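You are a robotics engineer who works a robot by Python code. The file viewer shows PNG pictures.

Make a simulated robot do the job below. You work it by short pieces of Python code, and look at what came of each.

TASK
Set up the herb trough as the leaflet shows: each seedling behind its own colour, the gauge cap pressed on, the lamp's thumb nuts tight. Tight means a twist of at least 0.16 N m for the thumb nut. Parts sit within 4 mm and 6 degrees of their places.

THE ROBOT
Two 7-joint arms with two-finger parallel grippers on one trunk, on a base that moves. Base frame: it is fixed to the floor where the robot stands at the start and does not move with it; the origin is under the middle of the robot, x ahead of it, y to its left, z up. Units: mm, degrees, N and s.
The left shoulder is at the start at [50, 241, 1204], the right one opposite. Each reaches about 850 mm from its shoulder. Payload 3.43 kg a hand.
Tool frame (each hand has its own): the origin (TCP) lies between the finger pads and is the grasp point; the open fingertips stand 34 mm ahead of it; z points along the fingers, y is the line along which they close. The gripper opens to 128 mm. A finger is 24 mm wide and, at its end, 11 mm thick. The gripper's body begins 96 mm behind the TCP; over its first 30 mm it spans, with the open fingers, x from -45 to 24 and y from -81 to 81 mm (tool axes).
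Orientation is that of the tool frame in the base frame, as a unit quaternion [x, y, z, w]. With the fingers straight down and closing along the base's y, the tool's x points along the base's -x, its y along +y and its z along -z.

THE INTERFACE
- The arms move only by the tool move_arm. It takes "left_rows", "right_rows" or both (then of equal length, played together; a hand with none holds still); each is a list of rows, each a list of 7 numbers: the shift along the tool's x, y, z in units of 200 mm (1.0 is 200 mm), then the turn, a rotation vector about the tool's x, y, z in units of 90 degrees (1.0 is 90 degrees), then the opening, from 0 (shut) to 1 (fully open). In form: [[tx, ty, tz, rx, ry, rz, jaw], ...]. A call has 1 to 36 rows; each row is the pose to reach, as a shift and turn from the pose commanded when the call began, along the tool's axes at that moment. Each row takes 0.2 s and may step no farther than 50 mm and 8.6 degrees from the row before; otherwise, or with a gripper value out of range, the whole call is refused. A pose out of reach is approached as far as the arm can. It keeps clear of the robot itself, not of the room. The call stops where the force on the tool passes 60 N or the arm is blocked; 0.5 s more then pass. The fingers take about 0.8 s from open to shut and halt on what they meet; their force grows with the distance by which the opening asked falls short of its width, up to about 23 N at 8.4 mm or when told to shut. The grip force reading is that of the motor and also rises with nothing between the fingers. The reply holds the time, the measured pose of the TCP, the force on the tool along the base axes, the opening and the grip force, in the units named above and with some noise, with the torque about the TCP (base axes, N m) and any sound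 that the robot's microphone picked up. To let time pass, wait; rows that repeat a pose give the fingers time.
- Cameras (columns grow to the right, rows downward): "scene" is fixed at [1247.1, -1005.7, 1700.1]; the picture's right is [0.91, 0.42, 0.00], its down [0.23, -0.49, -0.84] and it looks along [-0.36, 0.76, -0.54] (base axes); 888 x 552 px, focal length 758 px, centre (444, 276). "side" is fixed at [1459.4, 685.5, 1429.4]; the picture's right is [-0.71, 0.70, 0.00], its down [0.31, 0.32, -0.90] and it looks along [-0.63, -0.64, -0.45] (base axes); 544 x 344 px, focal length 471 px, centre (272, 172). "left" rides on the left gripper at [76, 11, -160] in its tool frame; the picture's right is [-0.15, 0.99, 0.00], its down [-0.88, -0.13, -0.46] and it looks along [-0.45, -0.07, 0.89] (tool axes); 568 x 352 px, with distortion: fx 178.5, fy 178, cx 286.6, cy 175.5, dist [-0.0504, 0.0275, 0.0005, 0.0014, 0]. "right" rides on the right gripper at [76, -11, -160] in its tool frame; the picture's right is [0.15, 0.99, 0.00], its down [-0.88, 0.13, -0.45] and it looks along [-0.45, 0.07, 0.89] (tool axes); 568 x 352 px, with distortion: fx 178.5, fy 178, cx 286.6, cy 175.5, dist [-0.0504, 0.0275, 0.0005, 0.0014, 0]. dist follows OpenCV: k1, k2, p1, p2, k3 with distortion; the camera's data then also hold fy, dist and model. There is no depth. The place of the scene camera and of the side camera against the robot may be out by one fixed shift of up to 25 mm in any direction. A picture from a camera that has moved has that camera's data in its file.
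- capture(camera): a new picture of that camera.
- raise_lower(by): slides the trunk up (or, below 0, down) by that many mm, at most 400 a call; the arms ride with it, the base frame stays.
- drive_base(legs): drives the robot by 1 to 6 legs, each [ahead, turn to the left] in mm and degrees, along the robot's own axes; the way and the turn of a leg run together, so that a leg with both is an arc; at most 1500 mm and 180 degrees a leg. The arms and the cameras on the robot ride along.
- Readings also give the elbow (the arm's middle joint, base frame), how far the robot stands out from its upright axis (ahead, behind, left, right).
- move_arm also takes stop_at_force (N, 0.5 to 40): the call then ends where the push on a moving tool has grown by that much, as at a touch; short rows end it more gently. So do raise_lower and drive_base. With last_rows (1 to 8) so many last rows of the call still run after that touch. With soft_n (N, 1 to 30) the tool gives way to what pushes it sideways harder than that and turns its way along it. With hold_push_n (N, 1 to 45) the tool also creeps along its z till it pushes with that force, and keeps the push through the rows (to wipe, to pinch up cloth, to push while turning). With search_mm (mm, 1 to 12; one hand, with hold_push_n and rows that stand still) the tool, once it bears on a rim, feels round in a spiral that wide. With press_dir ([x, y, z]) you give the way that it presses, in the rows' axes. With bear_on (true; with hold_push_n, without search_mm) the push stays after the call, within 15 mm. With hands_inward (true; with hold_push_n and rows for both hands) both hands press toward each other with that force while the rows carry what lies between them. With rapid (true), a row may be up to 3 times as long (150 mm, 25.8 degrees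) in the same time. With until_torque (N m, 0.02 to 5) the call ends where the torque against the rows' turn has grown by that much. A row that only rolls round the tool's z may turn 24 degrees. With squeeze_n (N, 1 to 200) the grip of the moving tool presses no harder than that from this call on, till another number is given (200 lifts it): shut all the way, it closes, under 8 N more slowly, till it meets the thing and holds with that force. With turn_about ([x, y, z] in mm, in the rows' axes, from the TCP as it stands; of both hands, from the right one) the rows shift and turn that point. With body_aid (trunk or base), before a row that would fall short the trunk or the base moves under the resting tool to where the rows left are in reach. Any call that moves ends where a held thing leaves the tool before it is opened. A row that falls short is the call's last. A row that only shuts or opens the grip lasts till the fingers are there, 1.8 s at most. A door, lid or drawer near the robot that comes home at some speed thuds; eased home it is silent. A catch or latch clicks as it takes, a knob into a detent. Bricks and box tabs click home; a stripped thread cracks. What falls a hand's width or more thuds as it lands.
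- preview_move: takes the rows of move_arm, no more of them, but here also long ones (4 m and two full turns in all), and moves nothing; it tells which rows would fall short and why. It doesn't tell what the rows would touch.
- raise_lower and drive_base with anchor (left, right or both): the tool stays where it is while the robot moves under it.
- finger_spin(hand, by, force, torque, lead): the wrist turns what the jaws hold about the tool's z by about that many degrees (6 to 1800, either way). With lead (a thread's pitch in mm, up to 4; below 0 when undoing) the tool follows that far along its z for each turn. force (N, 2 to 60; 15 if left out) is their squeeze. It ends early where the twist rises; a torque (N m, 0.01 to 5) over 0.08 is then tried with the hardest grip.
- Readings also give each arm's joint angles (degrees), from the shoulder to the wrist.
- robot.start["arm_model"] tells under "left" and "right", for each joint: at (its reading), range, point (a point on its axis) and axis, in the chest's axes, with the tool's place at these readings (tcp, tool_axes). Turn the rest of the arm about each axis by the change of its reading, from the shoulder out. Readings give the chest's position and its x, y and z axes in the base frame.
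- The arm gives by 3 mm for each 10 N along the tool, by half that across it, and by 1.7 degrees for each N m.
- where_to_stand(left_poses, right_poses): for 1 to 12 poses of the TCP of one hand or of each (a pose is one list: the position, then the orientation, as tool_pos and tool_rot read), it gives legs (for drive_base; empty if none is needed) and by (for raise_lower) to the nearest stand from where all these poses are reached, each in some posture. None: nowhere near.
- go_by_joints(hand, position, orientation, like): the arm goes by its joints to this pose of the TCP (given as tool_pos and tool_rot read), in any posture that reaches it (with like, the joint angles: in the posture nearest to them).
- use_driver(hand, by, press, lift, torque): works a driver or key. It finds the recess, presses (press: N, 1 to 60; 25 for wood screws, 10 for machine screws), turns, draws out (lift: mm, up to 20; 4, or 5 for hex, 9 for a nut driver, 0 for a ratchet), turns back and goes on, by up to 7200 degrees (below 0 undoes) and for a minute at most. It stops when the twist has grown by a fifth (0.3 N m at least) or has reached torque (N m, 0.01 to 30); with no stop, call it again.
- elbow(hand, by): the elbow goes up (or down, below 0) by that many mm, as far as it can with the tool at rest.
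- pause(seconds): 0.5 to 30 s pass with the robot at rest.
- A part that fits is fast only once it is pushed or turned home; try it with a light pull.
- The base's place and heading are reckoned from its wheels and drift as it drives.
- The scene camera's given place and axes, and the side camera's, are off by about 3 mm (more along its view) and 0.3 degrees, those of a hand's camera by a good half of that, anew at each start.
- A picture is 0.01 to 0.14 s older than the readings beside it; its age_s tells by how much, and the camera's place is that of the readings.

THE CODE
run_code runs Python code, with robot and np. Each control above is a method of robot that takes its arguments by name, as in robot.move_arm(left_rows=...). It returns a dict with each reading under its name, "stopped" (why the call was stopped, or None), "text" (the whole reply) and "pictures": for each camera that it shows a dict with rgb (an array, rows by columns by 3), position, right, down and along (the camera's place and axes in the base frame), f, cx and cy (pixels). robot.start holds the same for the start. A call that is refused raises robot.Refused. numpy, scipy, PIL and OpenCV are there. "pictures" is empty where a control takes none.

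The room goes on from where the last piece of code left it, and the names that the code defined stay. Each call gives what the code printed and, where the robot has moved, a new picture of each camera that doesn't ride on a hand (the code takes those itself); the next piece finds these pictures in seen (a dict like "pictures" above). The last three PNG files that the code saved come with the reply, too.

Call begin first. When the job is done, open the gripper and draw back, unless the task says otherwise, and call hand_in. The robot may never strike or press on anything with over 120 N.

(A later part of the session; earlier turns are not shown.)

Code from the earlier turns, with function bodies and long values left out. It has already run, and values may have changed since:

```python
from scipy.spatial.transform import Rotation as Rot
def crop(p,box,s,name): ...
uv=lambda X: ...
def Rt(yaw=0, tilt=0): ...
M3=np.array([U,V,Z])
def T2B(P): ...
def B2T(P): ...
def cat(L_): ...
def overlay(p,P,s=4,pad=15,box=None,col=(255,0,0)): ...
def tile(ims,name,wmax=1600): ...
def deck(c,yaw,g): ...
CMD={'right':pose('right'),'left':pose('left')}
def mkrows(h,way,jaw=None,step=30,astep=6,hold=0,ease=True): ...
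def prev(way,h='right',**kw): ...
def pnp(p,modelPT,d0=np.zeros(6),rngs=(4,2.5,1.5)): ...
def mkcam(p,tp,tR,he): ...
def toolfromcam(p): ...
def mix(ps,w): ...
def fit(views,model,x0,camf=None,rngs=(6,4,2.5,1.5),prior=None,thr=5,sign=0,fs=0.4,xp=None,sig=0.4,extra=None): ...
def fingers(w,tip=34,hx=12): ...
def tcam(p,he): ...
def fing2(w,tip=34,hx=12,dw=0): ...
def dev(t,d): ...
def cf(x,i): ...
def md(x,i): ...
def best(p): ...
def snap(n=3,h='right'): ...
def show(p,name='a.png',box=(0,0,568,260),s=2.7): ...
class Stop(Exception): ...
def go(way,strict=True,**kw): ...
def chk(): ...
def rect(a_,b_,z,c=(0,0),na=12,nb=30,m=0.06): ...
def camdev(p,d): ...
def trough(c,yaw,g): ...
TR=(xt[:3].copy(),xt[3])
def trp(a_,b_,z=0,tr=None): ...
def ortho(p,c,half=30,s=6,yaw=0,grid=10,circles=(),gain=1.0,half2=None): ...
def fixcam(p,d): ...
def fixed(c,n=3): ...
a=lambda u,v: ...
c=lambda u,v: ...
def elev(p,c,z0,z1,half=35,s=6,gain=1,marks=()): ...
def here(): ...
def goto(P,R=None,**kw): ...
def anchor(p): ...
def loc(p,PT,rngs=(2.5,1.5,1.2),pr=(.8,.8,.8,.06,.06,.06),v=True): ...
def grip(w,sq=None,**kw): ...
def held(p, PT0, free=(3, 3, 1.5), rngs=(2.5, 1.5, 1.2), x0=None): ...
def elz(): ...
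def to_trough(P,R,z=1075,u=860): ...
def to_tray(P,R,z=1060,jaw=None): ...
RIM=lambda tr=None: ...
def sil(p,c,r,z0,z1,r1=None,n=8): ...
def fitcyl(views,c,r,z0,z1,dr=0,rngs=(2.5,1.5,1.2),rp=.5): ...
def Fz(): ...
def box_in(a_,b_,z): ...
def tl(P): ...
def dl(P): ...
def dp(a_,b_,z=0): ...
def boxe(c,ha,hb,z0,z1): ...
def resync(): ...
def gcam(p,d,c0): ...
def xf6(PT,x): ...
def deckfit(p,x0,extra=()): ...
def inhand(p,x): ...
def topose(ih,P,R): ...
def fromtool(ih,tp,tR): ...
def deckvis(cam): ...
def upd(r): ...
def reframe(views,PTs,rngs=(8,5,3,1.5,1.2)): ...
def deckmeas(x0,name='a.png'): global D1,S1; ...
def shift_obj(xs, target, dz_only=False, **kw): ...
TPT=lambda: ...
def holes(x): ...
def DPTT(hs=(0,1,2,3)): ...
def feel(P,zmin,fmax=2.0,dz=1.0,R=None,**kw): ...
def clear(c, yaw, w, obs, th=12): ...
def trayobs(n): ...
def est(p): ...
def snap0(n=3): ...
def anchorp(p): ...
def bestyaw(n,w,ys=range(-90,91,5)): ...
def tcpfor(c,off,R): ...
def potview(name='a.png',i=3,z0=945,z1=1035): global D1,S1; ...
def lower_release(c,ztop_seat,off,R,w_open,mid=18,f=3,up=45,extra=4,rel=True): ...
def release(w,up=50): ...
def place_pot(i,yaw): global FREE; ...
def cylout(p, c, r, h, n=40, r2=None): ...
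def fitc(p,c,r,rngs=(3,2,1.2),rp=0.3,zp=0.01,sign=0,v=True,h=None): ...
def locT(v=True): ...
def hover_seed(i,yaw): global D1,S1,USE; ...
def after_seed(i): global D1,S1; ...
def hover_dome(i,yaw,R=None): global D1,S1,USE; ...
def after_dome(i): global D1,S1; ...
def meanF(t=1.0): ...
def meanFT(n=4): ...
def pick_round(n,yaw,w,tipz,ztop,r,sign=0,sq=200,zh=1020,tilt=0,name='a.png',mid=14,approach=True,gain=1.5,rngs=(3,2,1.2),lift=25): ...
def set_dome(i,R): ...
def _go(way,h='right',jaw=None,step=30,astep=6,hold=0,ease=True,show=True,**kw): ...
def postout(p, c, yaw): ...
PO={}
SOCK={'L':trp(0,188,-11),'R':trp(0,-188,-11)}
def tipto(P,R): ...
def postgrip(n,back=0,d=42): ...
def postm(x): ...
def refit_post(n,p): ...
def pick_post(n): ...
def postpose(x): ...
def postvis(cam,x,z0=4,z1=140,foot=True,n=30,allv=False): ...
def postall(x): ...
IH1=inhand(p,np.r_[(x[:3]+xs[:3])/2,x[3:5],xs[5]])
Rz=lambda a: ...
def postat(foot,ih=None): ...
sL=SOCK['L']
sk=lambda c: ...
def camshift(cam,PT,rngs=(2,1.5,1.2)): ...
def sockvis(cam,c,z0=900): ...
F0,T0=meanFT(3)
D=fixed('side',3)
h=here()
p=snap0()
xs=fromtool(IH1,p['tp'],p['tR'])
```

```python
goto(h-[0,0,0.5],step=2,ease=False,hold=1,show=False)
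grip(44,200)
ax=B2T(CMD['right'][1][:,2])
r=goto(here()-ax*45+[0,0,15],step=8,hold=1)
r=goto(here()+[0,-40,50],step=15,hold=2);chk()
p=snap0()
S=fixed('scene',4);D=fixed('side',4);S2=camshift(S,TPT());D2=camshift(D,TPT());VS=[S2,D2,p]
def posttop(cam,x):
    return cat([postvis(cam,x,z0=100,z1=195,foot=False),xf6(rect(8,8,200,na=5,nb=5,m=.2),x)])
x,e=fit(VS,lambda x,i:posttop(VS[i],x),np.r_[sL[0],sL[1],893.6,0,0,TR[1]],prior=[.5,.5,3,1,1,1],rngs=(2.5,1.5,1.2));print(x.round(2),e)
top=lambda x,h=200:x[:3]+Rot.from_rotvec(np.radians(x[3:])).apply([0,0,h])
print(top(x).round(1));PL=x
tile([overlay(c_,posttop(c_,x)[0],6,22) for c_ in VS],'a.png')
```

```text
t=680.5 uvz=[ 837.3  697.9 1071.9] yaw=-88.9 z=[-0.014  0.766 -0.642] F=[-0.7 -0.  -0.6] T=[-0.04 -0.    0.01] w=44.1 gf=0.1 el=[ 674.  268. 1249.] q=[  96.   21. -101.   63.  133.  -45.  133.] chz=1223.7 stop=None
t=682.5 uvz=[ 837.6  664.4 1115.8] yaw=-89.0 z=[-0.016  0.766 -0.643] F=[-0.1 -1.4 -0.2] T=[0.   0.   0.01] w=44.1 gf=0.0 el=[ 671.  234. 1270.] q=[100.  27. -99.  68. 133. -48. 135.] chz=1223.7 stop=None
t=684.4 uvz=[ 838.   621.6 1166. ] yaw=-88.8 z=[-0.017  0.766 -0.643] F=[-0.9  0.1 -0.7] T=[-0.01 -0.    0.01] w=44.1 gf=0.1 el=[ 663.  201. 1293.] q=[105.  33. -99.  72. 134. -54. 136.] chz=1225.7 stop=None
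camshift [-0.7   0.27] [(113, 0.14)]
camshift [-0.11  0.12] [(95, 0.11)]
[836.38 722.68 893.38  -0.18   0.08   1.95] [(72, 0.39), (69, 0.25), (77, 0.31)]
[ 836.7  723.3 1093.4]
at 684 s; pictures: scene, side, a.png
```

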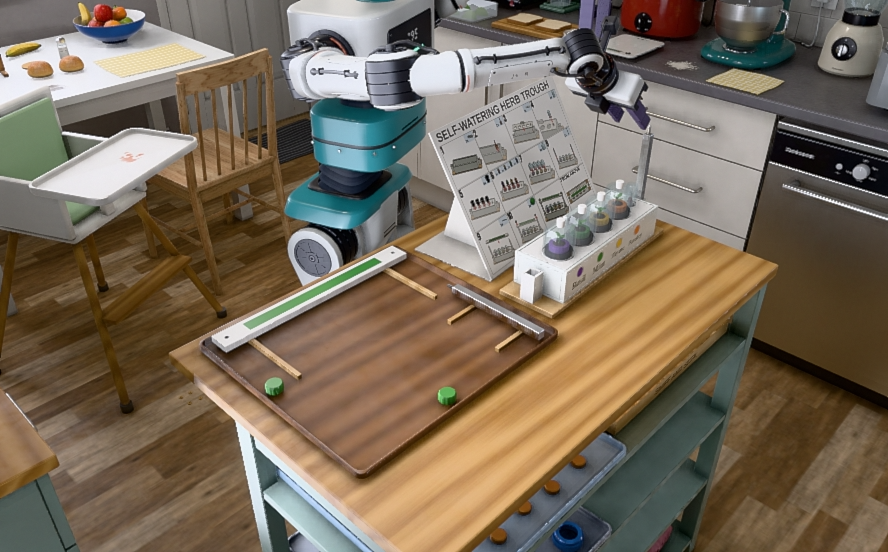

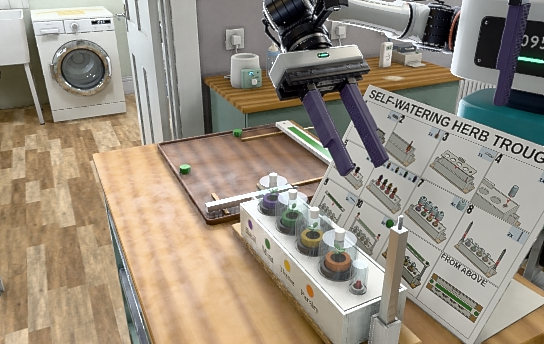

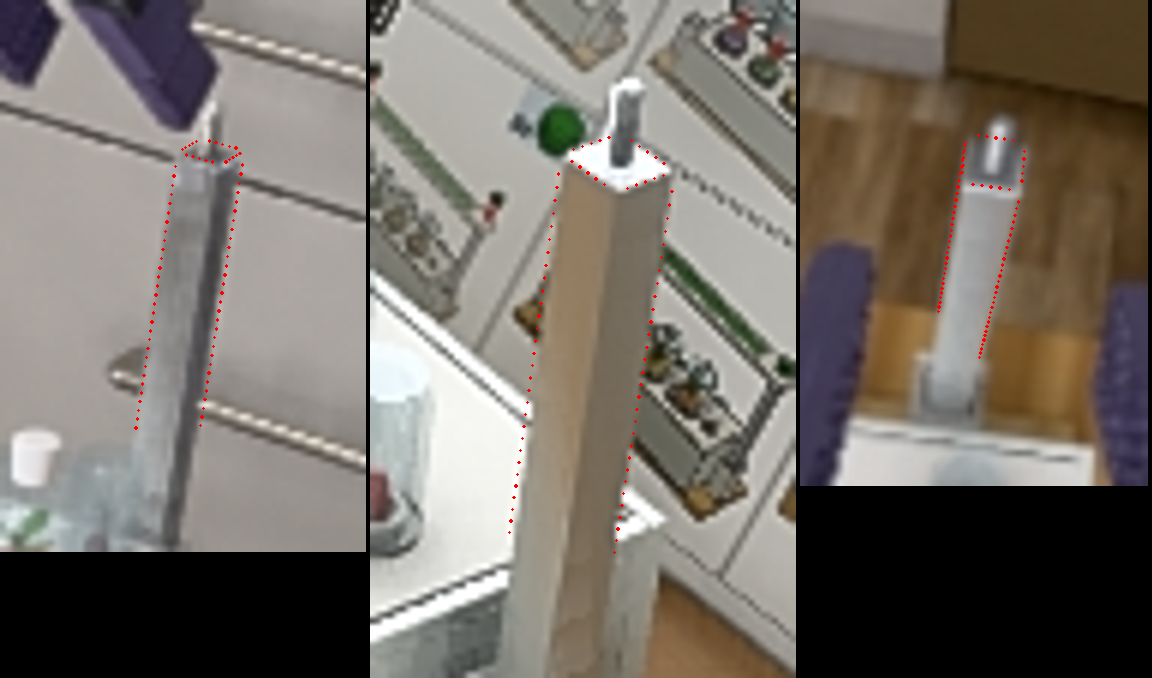

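```python
def toolP(p,Q): return B2T(p['tp'])+np.array(Q,float)@(M3@p['tR']).T
def bodybox(p,hy,x0,x1,z0,z1):
    P=boxe(((x0+x1)/2,0),(x1-x0)/2,hy,z0,z1)[0];return toolP(p,P)
tile([overlay(D2,bodybox(p,65,-45,24,-150,-96),7,25),overlay(D2,bodybox(p,81,-45,24,-150,-96),7,12)],'a.png',1900)
overlay(S2,bodybox(p,65,-45,24,-150,-96),7,30).save('b.png')
```

```text
at 684 s; pictures: a.png, b.png
```

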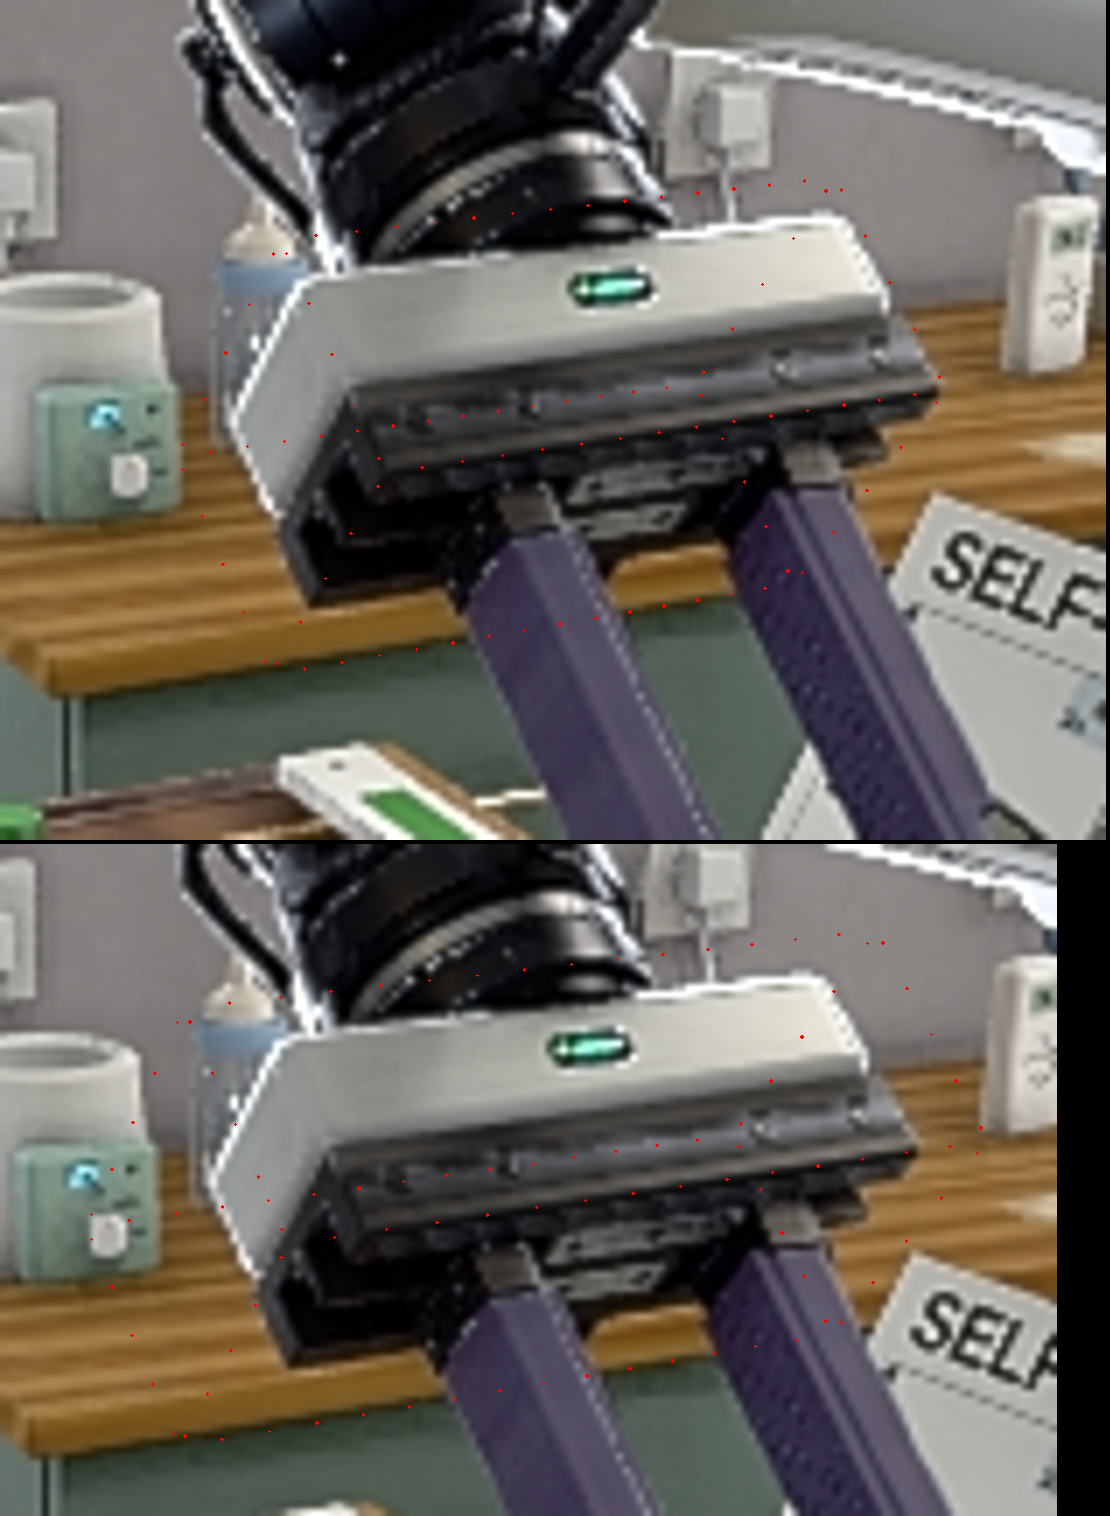

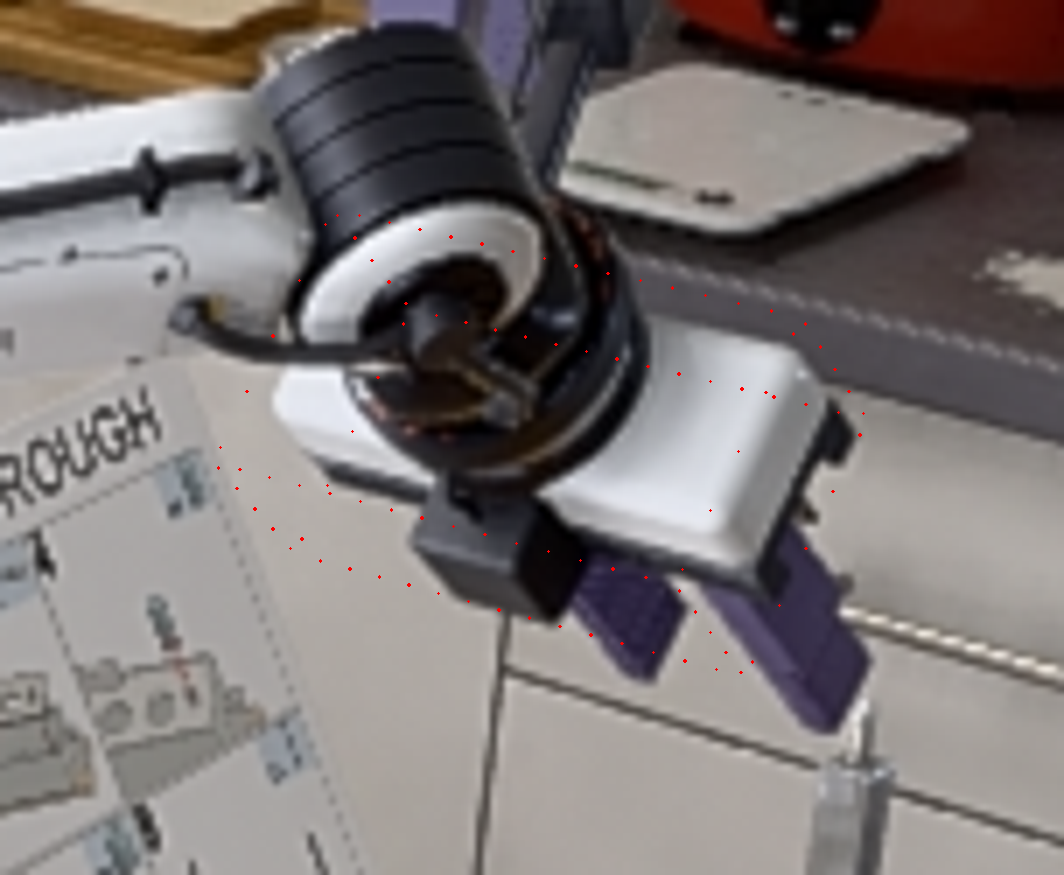

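```python
Ru=Rt(-90,-50)
r=goto((850,300,1190),Ru,step=30)
r=go([(T2B(tipto((850,190,1150),Rt(-90,0))),Rt(-90,0))],step=25)
R=Rt(-1.1,0)
way=[(T2B((832,240,1110)),Rt(-45,0)),(T2B((832,264,1030)),R)]
rr=prev(way)
r=go(way,step=25,hold=2)
p=snap0();refit_post('p2',p);overlay(p,postm(PO['p2'])[0],5,20).save('a.png');show(p,'b.png',(0,0,568,352),2)
```

```text
t=687.5 uvz=[ 848.7  300.  1186.7] yaw=-90.2 z=[ 0.004  0.771 -0.637] F=[-0.3  0.3  0.8] T=[-0.01 -0.01 -0.02] w=44.1 gf=0.0 el=[ 570.   32. 1265.] q=[108.  70. -94.  72. 138. -83. 114.] chz=1227.8 stop=None
t=690.2 uvz=[ 850.5  187.7 1180.4] yaw=-90.2 z=[ 0.002  0.006 -1.   ] F=[-0.5 -1.  -0.4] T=[0.03 0.03 0.03] w=44.1 gf=0.0 el=[ 590.   72. 1316.] q=[ 123.   59. -105.   69.  101. -108.  118.] chz=1228.2 stop=None
every row is in reach
t=694.6 uvz=[ 831.9  264.  1024.9] yaw=-1.4 z=[-0.003  0.006 -1.   ] F=[ 0.5 -0.4  0.2] T=[0.01 0.   0.04] w=44.1 gf=0.1 el=[ 603.   66. 1267.] q=[ 105.   61. -105.   87.   98.  -88.   45.] chz=1228.8 stop=None
p2 [832.4  263.9  908.6   -1.11] [(70, 0.23)]
at 695 s; pictures: scene, side, a.png, b.png
```

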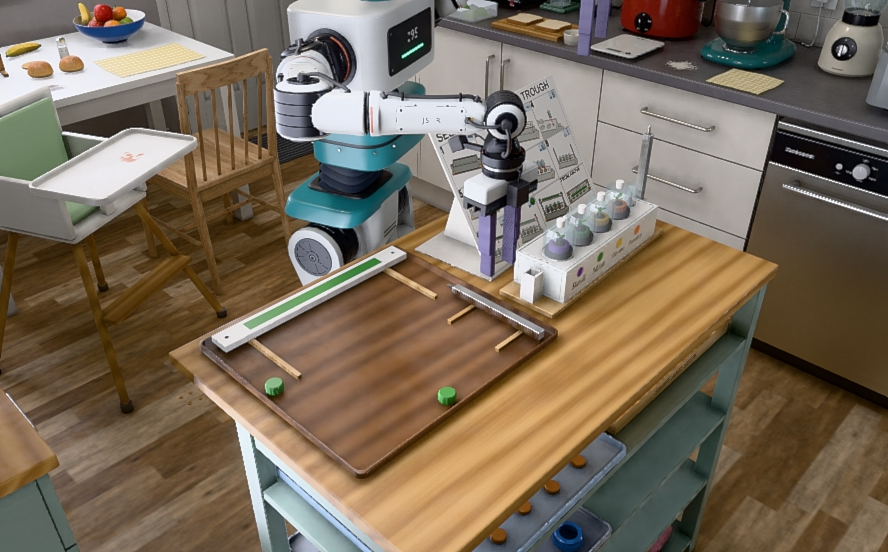

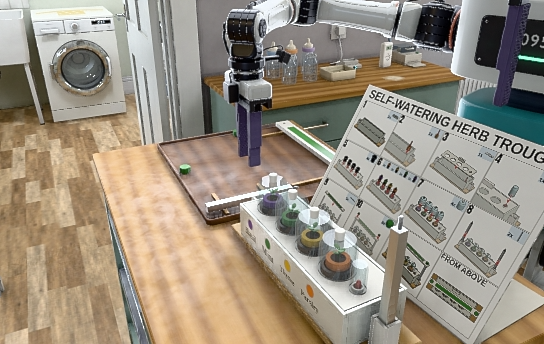

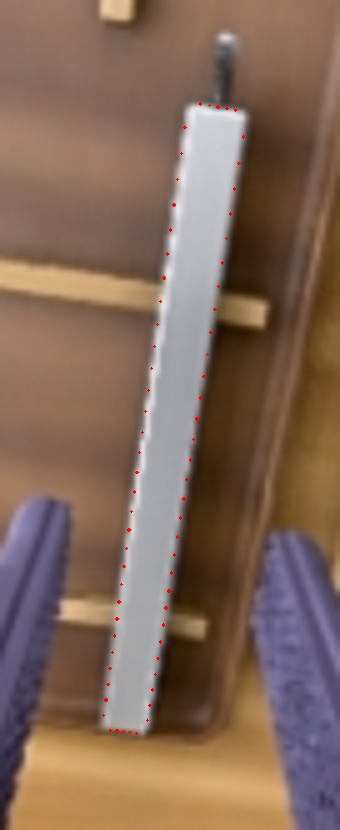

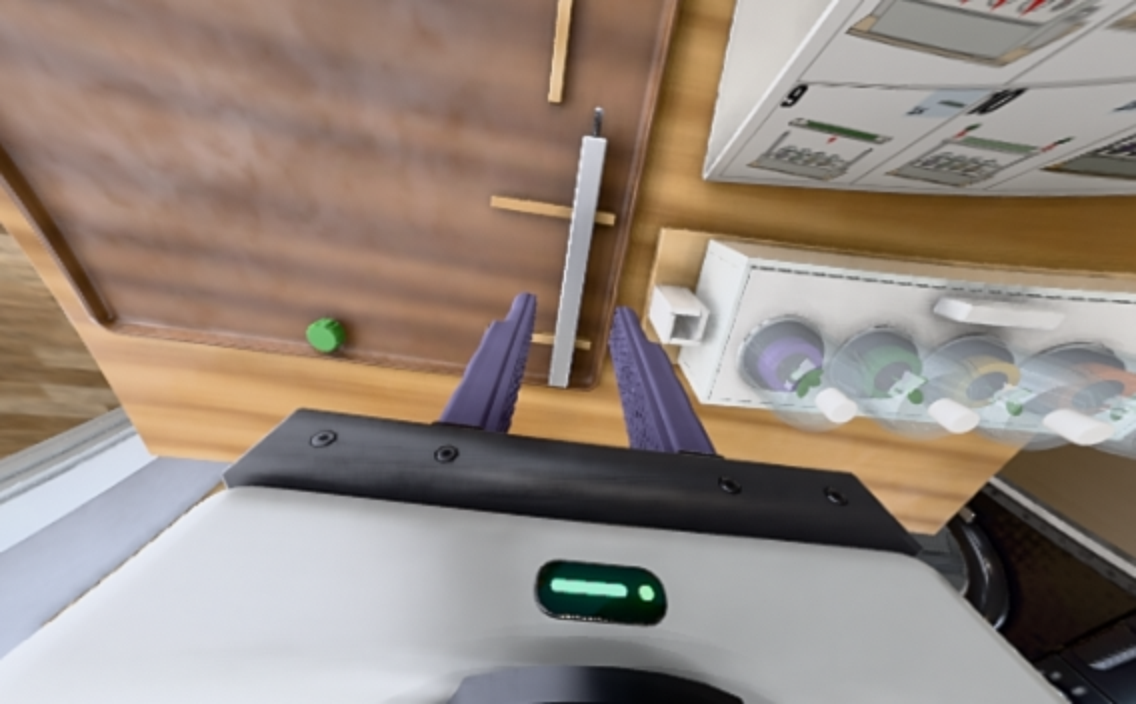

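```python
grip(30,200,show=False);anchorp(p)
c=PO['p2'][:3]+[0,0,0]
goto([c[0]-1,c[1],915+34],R,hold=2,show=False);p=snap0();refit_post('p2',p);anchorp(p);c=PO['p2'][:3].copy()
r=goto([c[0]-1,c[1],897+34],R,hold=2,stop_at_force=4,step=5,ease=False)
if r['stopped']: raise Stop('touch')
p=snap0();refit_post('p2',p);print(B2T(p['tp']));anchorp(p)
e=PO['p2'][1]-here()[1]
if abs(e)>0.8: goto(here()+[0,e,0],hold=2,show=False)
grip(0,200);h0=here()
goto(h0+[0,0,12],step=5,hold=1,show=False);goto(h0+[-1.1,-56,12],step=12,hold=1,show=False)
r=goto(h0+[-1.1,-56,-4],step=2,ease=False,hold=1,stop_at_force=3)
grip(34,200);goto(here()+[0,0,70],step=12,hold=2)
PO['p2']=PO['p2']+[-1.1,-56,0,0];p=snap0();refit_post('p2',p);overlay(p,postm(PO['p2'])[0],5,20).save('a.png')
```

```text
p2 [832.45 264.68 908.83  -1.12] [(60, 0.21)]
t=698.9 uvz=[831.2 265.  930.4] yaw=-1.4 z=[-0.003  0.006 -1.   ] F=[ 0.4 -0.1 -0.2] T=[ 0.03 -0.02 -0.01] w=30.3 gf=0.1 el=[ 608.   73. 1242.] q=[  95.   60. -109.   87.   94.  -76.   46.] chz=1229.1 stop=None
p2 [831.99 264.78 908.85  -1.06] [(55, 0.22)]
[831.38280872 264.83030311 930.78139492]
t=700.1 uvz=[831.2 265.  930.4] yaw=-1.4 z=[-0.003  0.006 -1.   ] F=[-0.6 -0.1  0.6] T=[-0.03 -0.01 -0.01] w=14.9 gf=22.8 el=[ 608.   73. 1242.] q=[  95.   60. -109.   87.   94.  -76.   46.] chz=1229.1 stop=None
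t=705.3 uvz=[831.3 208.5 931. ] yaw=-1.4 z=[-0.003  0.006 -1.   ] F=[ 0.6 -0.5  0.4] T=[ 0.03 -0.02 -0.02] w=14.9 gf=22.7 el=[ 586.   46. 1235.] q=[  94.   67. -107.   86.   93.  -77.   39.] chz=1229.1 stop=stopped in row 8 (right hand): the force on the tool changed by as much as was asked; the commanded pose now lies on the row's line, as far along as the tool got
   > stopped in row 8 (right hand): the force on the tool changed by as much as was asked; the commanded pose now lies on the row's line, as far along as the tool got
t=706.4 uvz=[831.3 208.5 931. ] yaw=-1.4 z=[-0.003  0.006 -1.   ] F=[ 0.5 -0.6  0.2] T=[-0.04 -0.02  0.  ] w=34.1 gf=0.1 el=[ 586.   46. 1235.] q=[  94.   67. -107.   86.   93.  -77.   39.] chz=1229.1 stop=None
t=708.5 uvz=[ 830.5  208.  1000.4] yaw=-1.4 z=[-0.001  0.006 -1.   ] F=[-0.2 -0.4 -0.5] T=[0.   0.   0.02] w=34.1 gf=0.1 el=[ 580.   41. 1250.] q=[ 100.   68. -102.   87.   94.  -87.   39.] chz=1229.1 stop=None
p2 [830.89 207.92 908.69  -1.08] [(70, 0.22)]
at 709 s; pictures: scene, side, a.png
```

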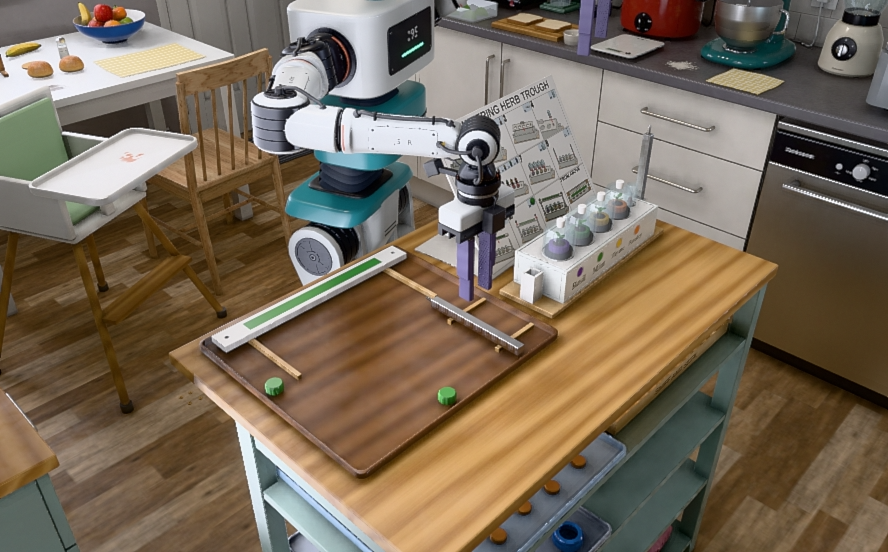

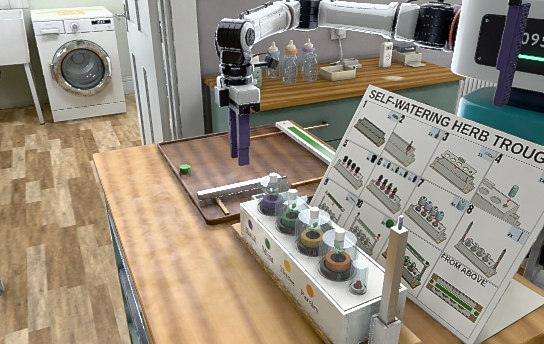

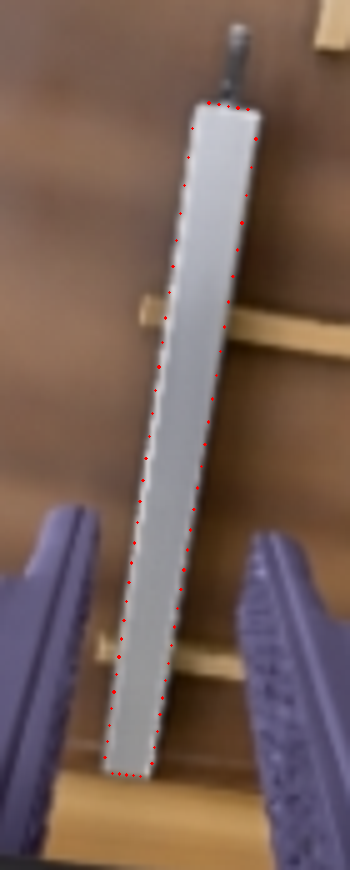

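```python
P,R=postgrip('p2',60);prev([(T2B(P),R)]);goto(P,R,hold=2,step=20,astep=5)
p0,p=pick_post('p2')
IH2=inhand(p0,postpose(PO['p2']));print(IH2[0])
xs=fromtool(IH2,p['tp'],p['tR']);overlay(p,postall(xs)[0],6,30).save('a.png')
```

```text
every row is in reach
t=711.4 uvz=[750.  209.9 986.1] yaw=-1.2 z=[ 0.641 -0.011 -0.767] F=[0.  0.3 0.2] T=[ 0.   -0.01  0.04] w=34.1 gf=0.1 el=[ 444.  -39. 1222.] q=[  92.   98. -108.  140.   39.  -65.   75.] chz=1229.1 stop=None
p2 [831.75 208.44 908.97  -1.34] [(70, 0.23)]
p2 [831.04 208.73 909.09  -1.35] [(70, 0.32)]
t=714.1 uvz=[751.  208.9 925.3] yaw=-1.2 z=[ 0.641 -0.009 -0.768] F=[-0.9  0.1 -0.7] T=[-0.04  0.03 -0.02] w=34.1 gf=0.0 el=[ 461.  -29. 1221.] q=[  85.   93. -115.  135.   25.  -59.   86.] chz=1229.1 stop=None
p2 [831.4  208.33 908.96  -1.39] [(70, 0.22)]
err [-0.1  0.5  0. ]
t=715.3 uvz=[751.  209.  925.4] yaw=-1.2 z=[ 0.641 -0.009 -0.768] F=[ 0.7 -0.3  0.1] T=[0.05 0.05 0.  ] w=15.1 gf=23.0 el=[ 461.  -29. 1221.] q=[  85.   93. -115.  135.   25.  -59.   86.] chz=1229.1 stop=None
p2 [831.87 208.32 908.72  -1.37] [(22, 0.13)]
t=717.2 uvz=[749.5 209.4 950.2] yaw=-1.2 z=[ 0.641 -0.009 -0.768] F=[ 0.4 -0.9 -0.9] T=[-0.03  0.05 -0.02] w=15.1 gf=23.1 el=[ 454.  -31. 1222.] q=[  87.   96. -111.  137.   30.  -61.   81.] chz=1229.1 stop=None
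[-122.69462211    0.00892707  134.27998303]
at 717 s; pictures: scene, side, a.png
```

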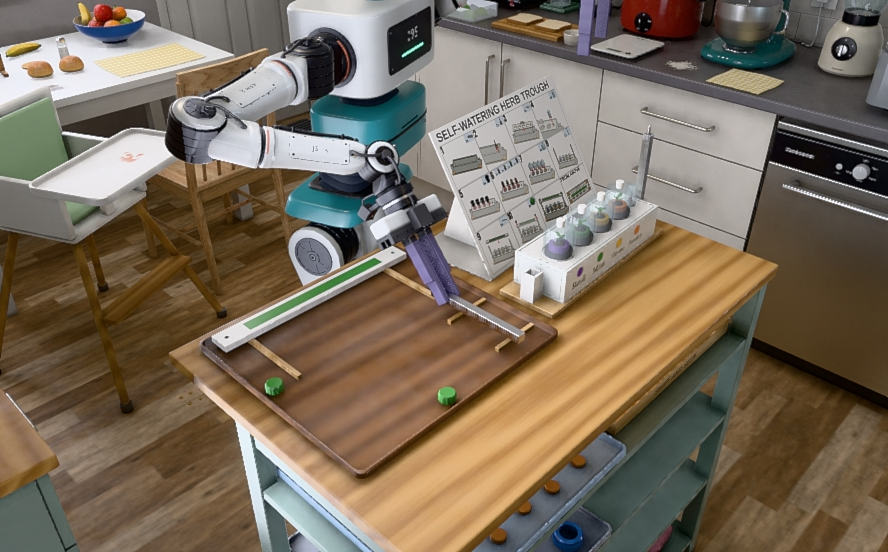

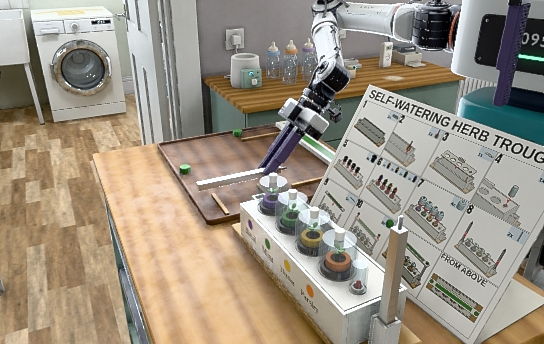

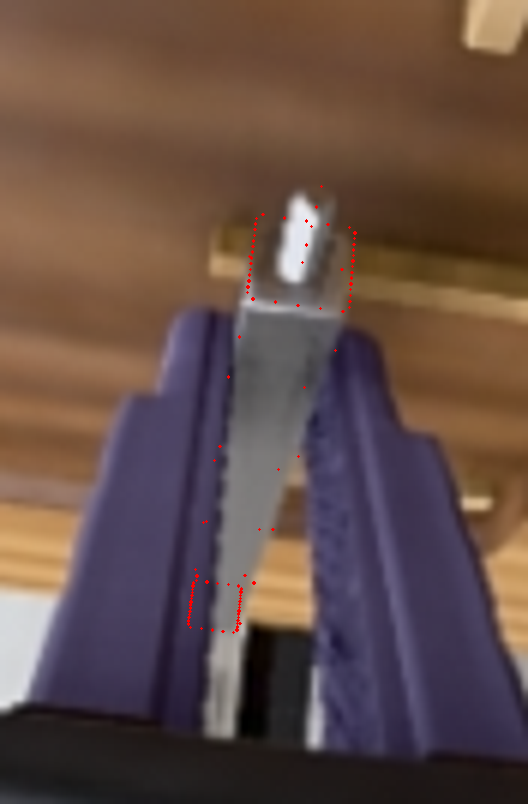

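```python
R0=Rt(0,40)
go([(T2B(tipto((800,190,1000),R0)),R0),(T2B(tipto((830,170,1100),R0)),R0)],step=20)
go([(T2B(tipto((850,170,1140),Rt(-45,20))),Rt(-45,20)),(T2B(tipto((850,170,1140),Rt(-90,0))),Rt(-90,0))],step=25,astep=5)
go([(T2B(tipto((850,170,1160),Ru)),Ru)],step=25,astep=4,hold=1)
sR=SOCK['R']
prev([postat((sR[0],sR[1],1000),IH2),postat((sR[0],sR[1],890),IH2)])
go([postat((sR[0],sR[1]-8,1000),IH2)],step=20,hold=1)
go([postat((sR[0],sR[1],975),IH2)],step=10,hold=2)
p=snap0();xs=fromtool(IH2,p['tp'],p['tR']);print('from tool',xs.round(2))
S=fixed('scene',4);D=fixed('side',4);S2=camshift(S,TPT());D2=camshift(D,TPT());VS=[S2,D2]
x,e=fit(VS,lambda x,i:postvis(VS[i],x,z0=(4,55)[i],foot=(i==0)),xs,prior=[5,5,3,2,2,0.3],rngs=(2.5,1.5,1.2));print(x.round(2),e)
tile([overlay(S2,np.vstack([postvis(S,x)[0],sk(sR)[0]]),7,20),overlay(D2,np.vstack([postvis(D,x)[0],sk(sR)[0]]),7,20),overlay(p,np.vstack([postall(xs)[0],sk(sR)[0]]),7,30)],'a.png')
```

```text
t=720.8 uvz=[ 808.9  168.3 1127.9] yaw=-0.1 z=[ 0.642  0.003 -0.767] F=[ 0.2  0.8 -0.5] T=[-0.01  0.05 -0.01] w=15.1 gf=22.8 el=[ 449.  -34. 1224.] q=[101.  96. -83. 125.  70. -78.  48.] chz=1226.3 stop=None
t=726.0 uvz=[ 849.8  168.  1174. ] yaw=-90.1 z=[-0.005  0.006 -1.   ] F=[-0.   0.8 -0.1] T=[-0.    0.04  0.  ] w=15.1 gf=23.2 el=[ 597.   66. 1286.] q=[ 109.   62.  -83.   68.   90. -115.  116.] chz=1228.9 stop=None
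t=729.3 uvz=[ 850.1  141.5 1181.4] yaw=-90.1 z=[-0.     0.769 -0.64 ] F=[-0.3 -0.3 -0.8] T=[-0.02  0.03  0.01] w=15.1 gf=23.1 el=[ 567.   29. 1249.] q=[  98.   71.  -74.   43.  128. -109.   98.] chz=1227.6 stop=None
every row is in reach
t=731.9 uvz=[ 846.6  311.2 1181.3] yaw=-88.7 z=[-0.015  0.774 -0.633] F=[-0.5  0.4 -1.4] T=[-0.04 -0.03  0.01] w=15.1 gf=23.3 el=[ 578.   36. 1236.] q=[ 92.  69. -73.  74. 131. -86. 118.] chz=1229.9 stop=None
t=733.3 uvz=[ 844.7  318.6 1155.7] yaw=-88.9 z=[-0.014  0.774 -0.633] F=[ 0.9 -0.2  1.2] T=[-0.03  0.02 -0.02] w=15.1 gf=22.7 el=[ 574.   36. 1233.] q=[ 88.  70. -73.  76. 132. -82. 116.] chz=1229.9 stop=None
from tool [845.02 344.92 975.62   0.41  -0.02   1.35]
camshift [-0.51  0.09] [(108, 0.15)]
camshift [-0.22  0.04] [(99, 0.1)]
[845.   344.65 974.41   0.74  -0.28   1.43] [(64, 0.29), (60, 0.09)]
at 733 s; pictures: scene, side, a.png
```

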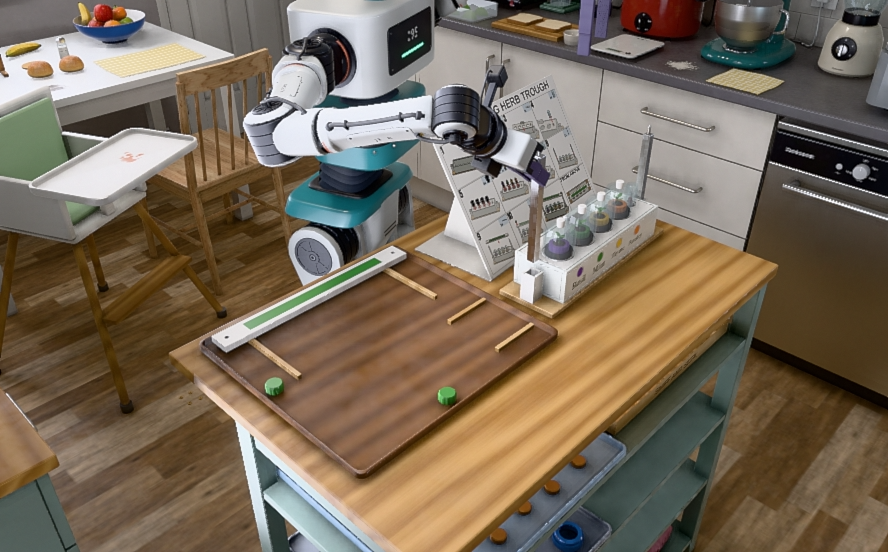

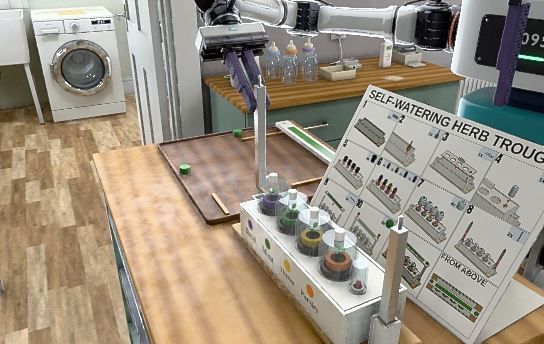

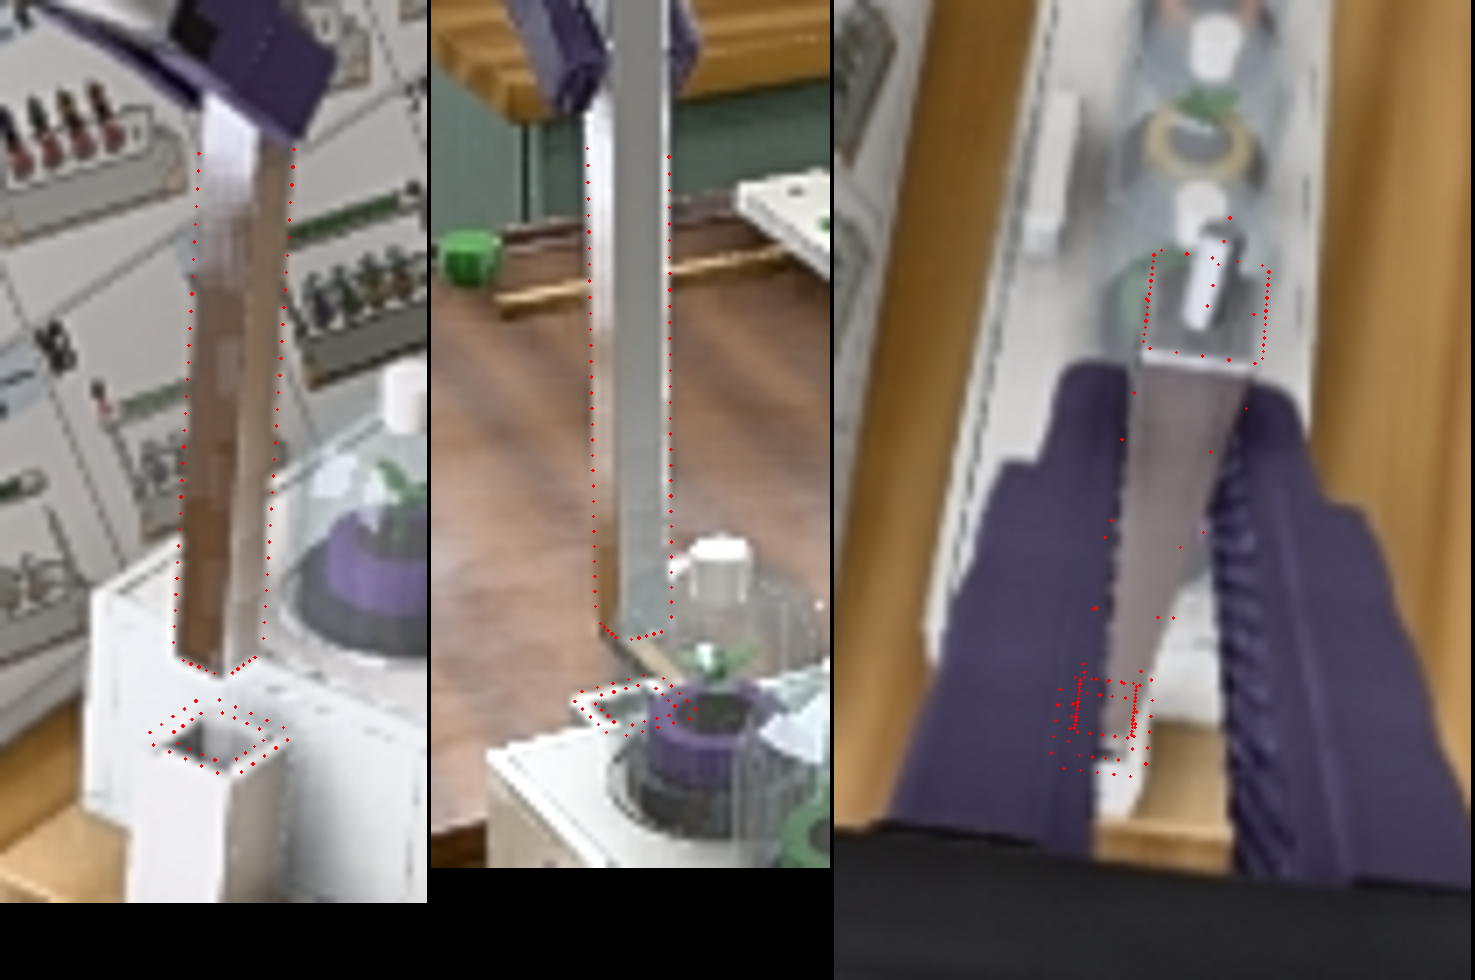

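```python
xm=(x+xs)/2
shift_obj(xm,np.r_[sR[0],sR[1],956,0,0,TR[1]],step=8,hold=2)
p=snap0();xs=fromtool(IH2,p['tp'],p['tR']);print('from tool',xs.round(2))
S=fixed('scene',4);D=fixed('side',4);S2=camshift(S,TPT());D2=camshift(D,TPT());VS=[S2,D2]
x,e=fit(VS,lambda x,i:postvis(VS[i],x,z0=(4,70)[i],foot=(i==0)),xs,prior=[5,5,3,2,2,0.3],rngs=(2.5,1.5,1.2));print(x.round(2),e)
tile([overlay(S2,np.vstack([postvis(S,x,z1=40)[0],sk(sR)[0]]),12,14),overlay(D2,np.vstack([postvis(D,x)[0],sk(sR)[0]]),7,20)],'a.png')
```

```text
t=734.8 uvz=[ 846.2  325.  1136.3] yaw=-88.9 z=[-0.013  0.766 -0.643] F=[-0.3  0.1 -1.1] T=[-0.01 -0.    0.01] w=15.1 gf=23.2 el=[ 575.   34. 1229.] q=[ 86.  70. -74.  77. 131. -80. 115.] chz=1229.9 stop=None
from tool [846.89 349.05 956.52  -0.27   0.05   1.34]
camshift [-0.35  0.02] [(104, 0.14)]
camshift [-0.23  0.06] [(98, 0.1)]
[846.96 347.28 955.72  -0.1   -0.34   1.31] [(64, 0.29), (60, 0.1)]
at 735 s; pictures: scene, side, a.png
```

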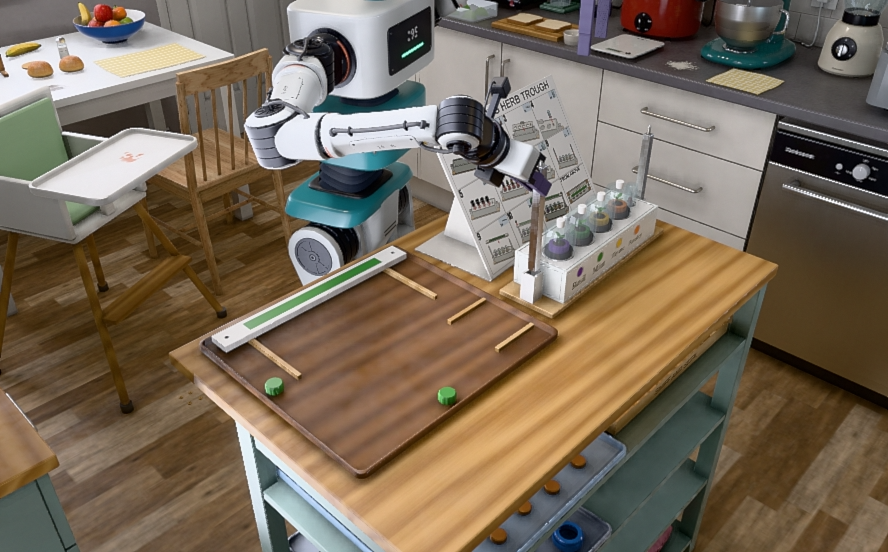

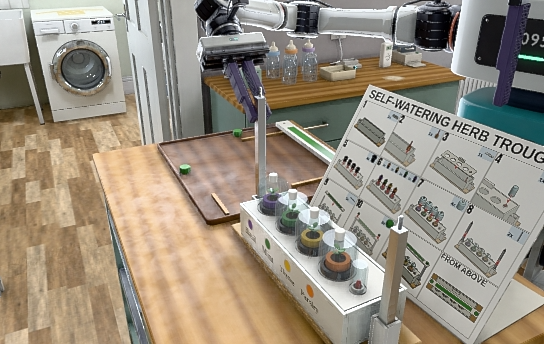

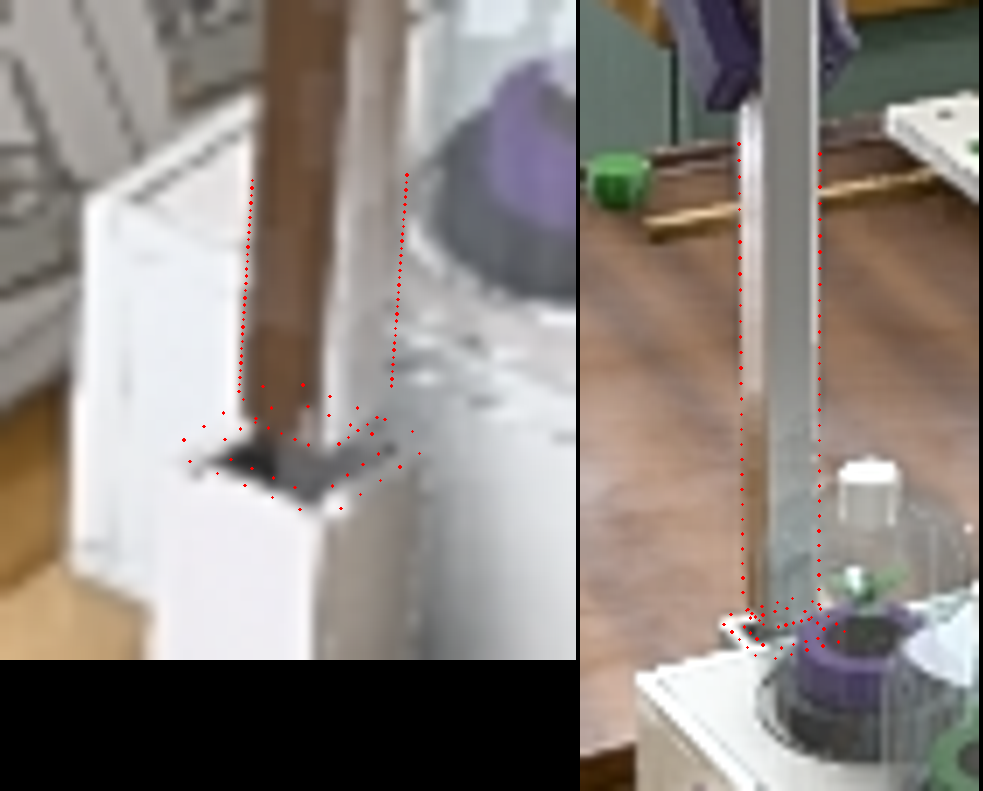

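```python
F0,T0=meanFT(3);print(F0.round(2),T0.round(3))
h=here()+[-1.2,-1.2,0]
goto(h,hold=2,show=False)
for dz in (8,13,20,32,44,56,68):
    r=goto(h-[0,0,dz],step=2.2,ease=False,hold=2,stop_at_force=4,show=False)
    F,T_=meanFT(2);print(dz,uv(r['right_tool_pos']),(F-F0).round(2),(T_-T0).round(3),r['stopped'])
    if r['stopped']: break
    h=h+np.clip([-(T_-T0)[1]*3,(T_-T0)[0]*3,0],-.5,.5)
p=snap0();xs=fromtool(IH2,p['tp'],p['tR']);print('from tool',xs.round(2))
```

```text
[ 0.46 -0.03 -1.2 ] [ 0.011 -0.     0.003]
8 [ 845.7  323.8 1129.7] [-0.01 -0.25  0.6 ] [-0.034 -0.007 -0.008] None
13 [ 846.3  323.8 1123.7] [-0.13  0.13  0.7 ] [ 0.059 -0.057  0.007] None
20 [ 845.2  323.9 1117.3] [0.48 1.37 0.7 ] [ 0.098 -0.149 -0.003] None
32 [ 845.7  325.  1104.7] [ 0.32 -0.14  0.85] [ 0.019 -0.08  -0.003] None
44 [ 846.4  324.  1093.2] [0.03 0.29 0.65] [ 0.    -0.017  0.007] None
56 [ 846.6  324.8 1081.5] [-0.96  0.61  1.05] [-0.022 -0.014 -0.028] None
68 [ 845.5  323.5 1075.9] [-0.53 -0.09  0.6 ] [-0.048 -0.032 -0.023] stopped in row 6 (right hand): the force on the tool changed by as much as was asked; the commanded pose now lies on the row's line, as far along as the tool got
from tool [845.15 348.54 896.61  -0.46   0.23   1.39]
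at 756 s; pictures: scene, side
```

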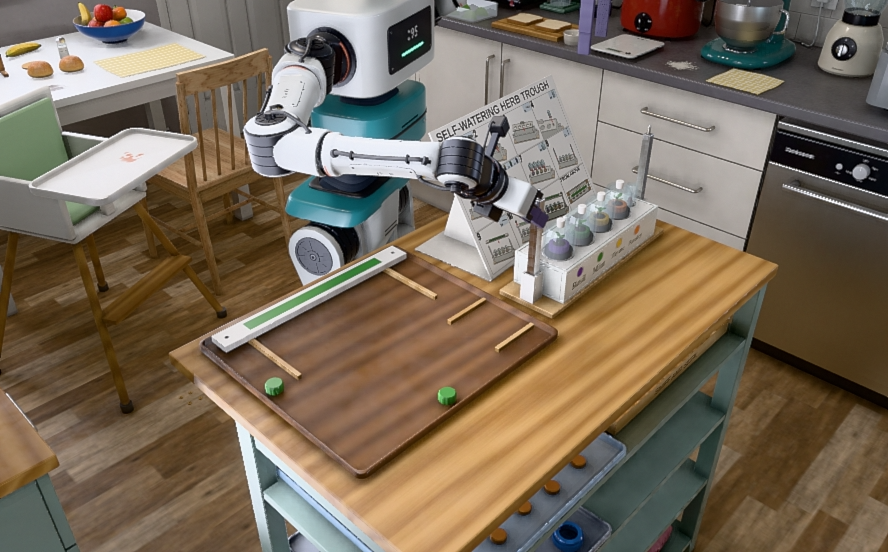

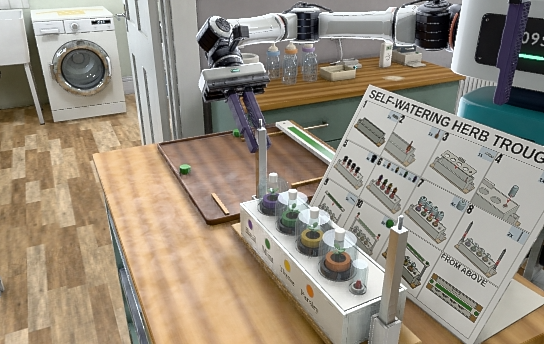

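```python
h=here()
for dz in (1.5,3,4.5,6,7.5):
    r=goto(h-[0,0,dz],step=1.5,ease=False,hold=2,show=False)
    F,T_=meanFT(1);print(dz,uv(r['right_tool_pos']),(F-F0).round(2),(T_-T0).round(3),r['stopped'])
    if (F-F0)[2]>8: break
assert (F-F0)[2]>6
goto(here()+[0,0,4.5],step=2,ease=False,hold=1,show=False)
grip(44,200)
ax=B2T(CMD['right'][1][:,2])
r=goto(here()-ax*45+[0,0,15],step=8,hold=1)
r=goto(here()+[0,-40,50],step=15,hold=2)
p=snap0()
S=fixed('scene',4);D=fixed('side',4);S2=camshift(S,TPT());D2=camshift(D,TPT());VS=[S2,D2,p]
x,e=fit(VS,lambda x,i:posttop(VS[i],x),np.r_[sR[0],sR[1],893.6,0,0,TR[1]],prior=[.5,.5,3,1,1,1],rngs=(2.5,1.5,1.2));print(x.round(2),e)
print(top(x).round(1));PR=x;print(np.linalg.norm(top(PR)-top(PL)))
tile([overlay(c_,posttop(c_,x)[0],6,22) for c_ in VS],'a.png')
```

```text
1.5 [ 846.3  324.3 1074.9] [ 0.34 -0.87  1.7 ] [-0.072 -0.04  -0.003] None
3 [ 846.1  324.  1074.8] [-1.3  -0.65  4.3 ] [ 0.021 -0.    -0.013] None
4.5 [ 846.2  324.1 1074.8] [-0.71 -2.56  7.1 ] [-0.126  0.069  0.027] None
6 [ 846.2  324.2 1074.7] [-1.36 -3.18  9.1 ] [-0.129  0.079  0.067] None
t=763.0 uvz=[ 845.7  325.1 1075.9] yaw=-88.8 z=[-0.016  0.762 -0.648] F=[0.  0.3 0.5] T=[-0.01 -0.    0.  ] w=44.1 gf=0.1 el=[ 570.   32. 1214.] q=[ 79.  71. -76.  78. 132. -74. 109.] chz=1231.2 stop=None
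t=765.1 uvz=[ 847.4  291.5 1119.2] yaw=-88.9 z=[-0.014  0.761 -0.649] F=[-0.2 -0.8  1.1] T=[-0.01  0.02  0.02] w=44.1 gf=0.1 el=[ 566.   24. 1225.] q=[ 83.  72. -73.  74. 132. -82. 110.] chz=1231.2 stop=None
t=767.0 uvz=[ 847.1  249.5 1168.6] yaw=-88.9 z=[-0.015  0.761 -0.648] F=[-1.2 -0.7  0.3] T=[0.04 0.01 0.02] w=44.1 gf=0.0 el=[ 566.   26. 1237.] q=[ 89.  72. -70.  67. 130. -93. 111.] chz=1231.2 stop=None
camshift [-0.39  0.05] [(111, 0.17)]
camshift [-0.16  0.1 ] [(97, 0.09)]
[845.39 346.43 893.17   0.11   0.11   1.01] [(71, 0.29), (73, 0.1), (67, 0.14)]
[ 845.8  346.  1093.2]
377.393232802254
at 767 s; pictures: scene, side, a.png
```

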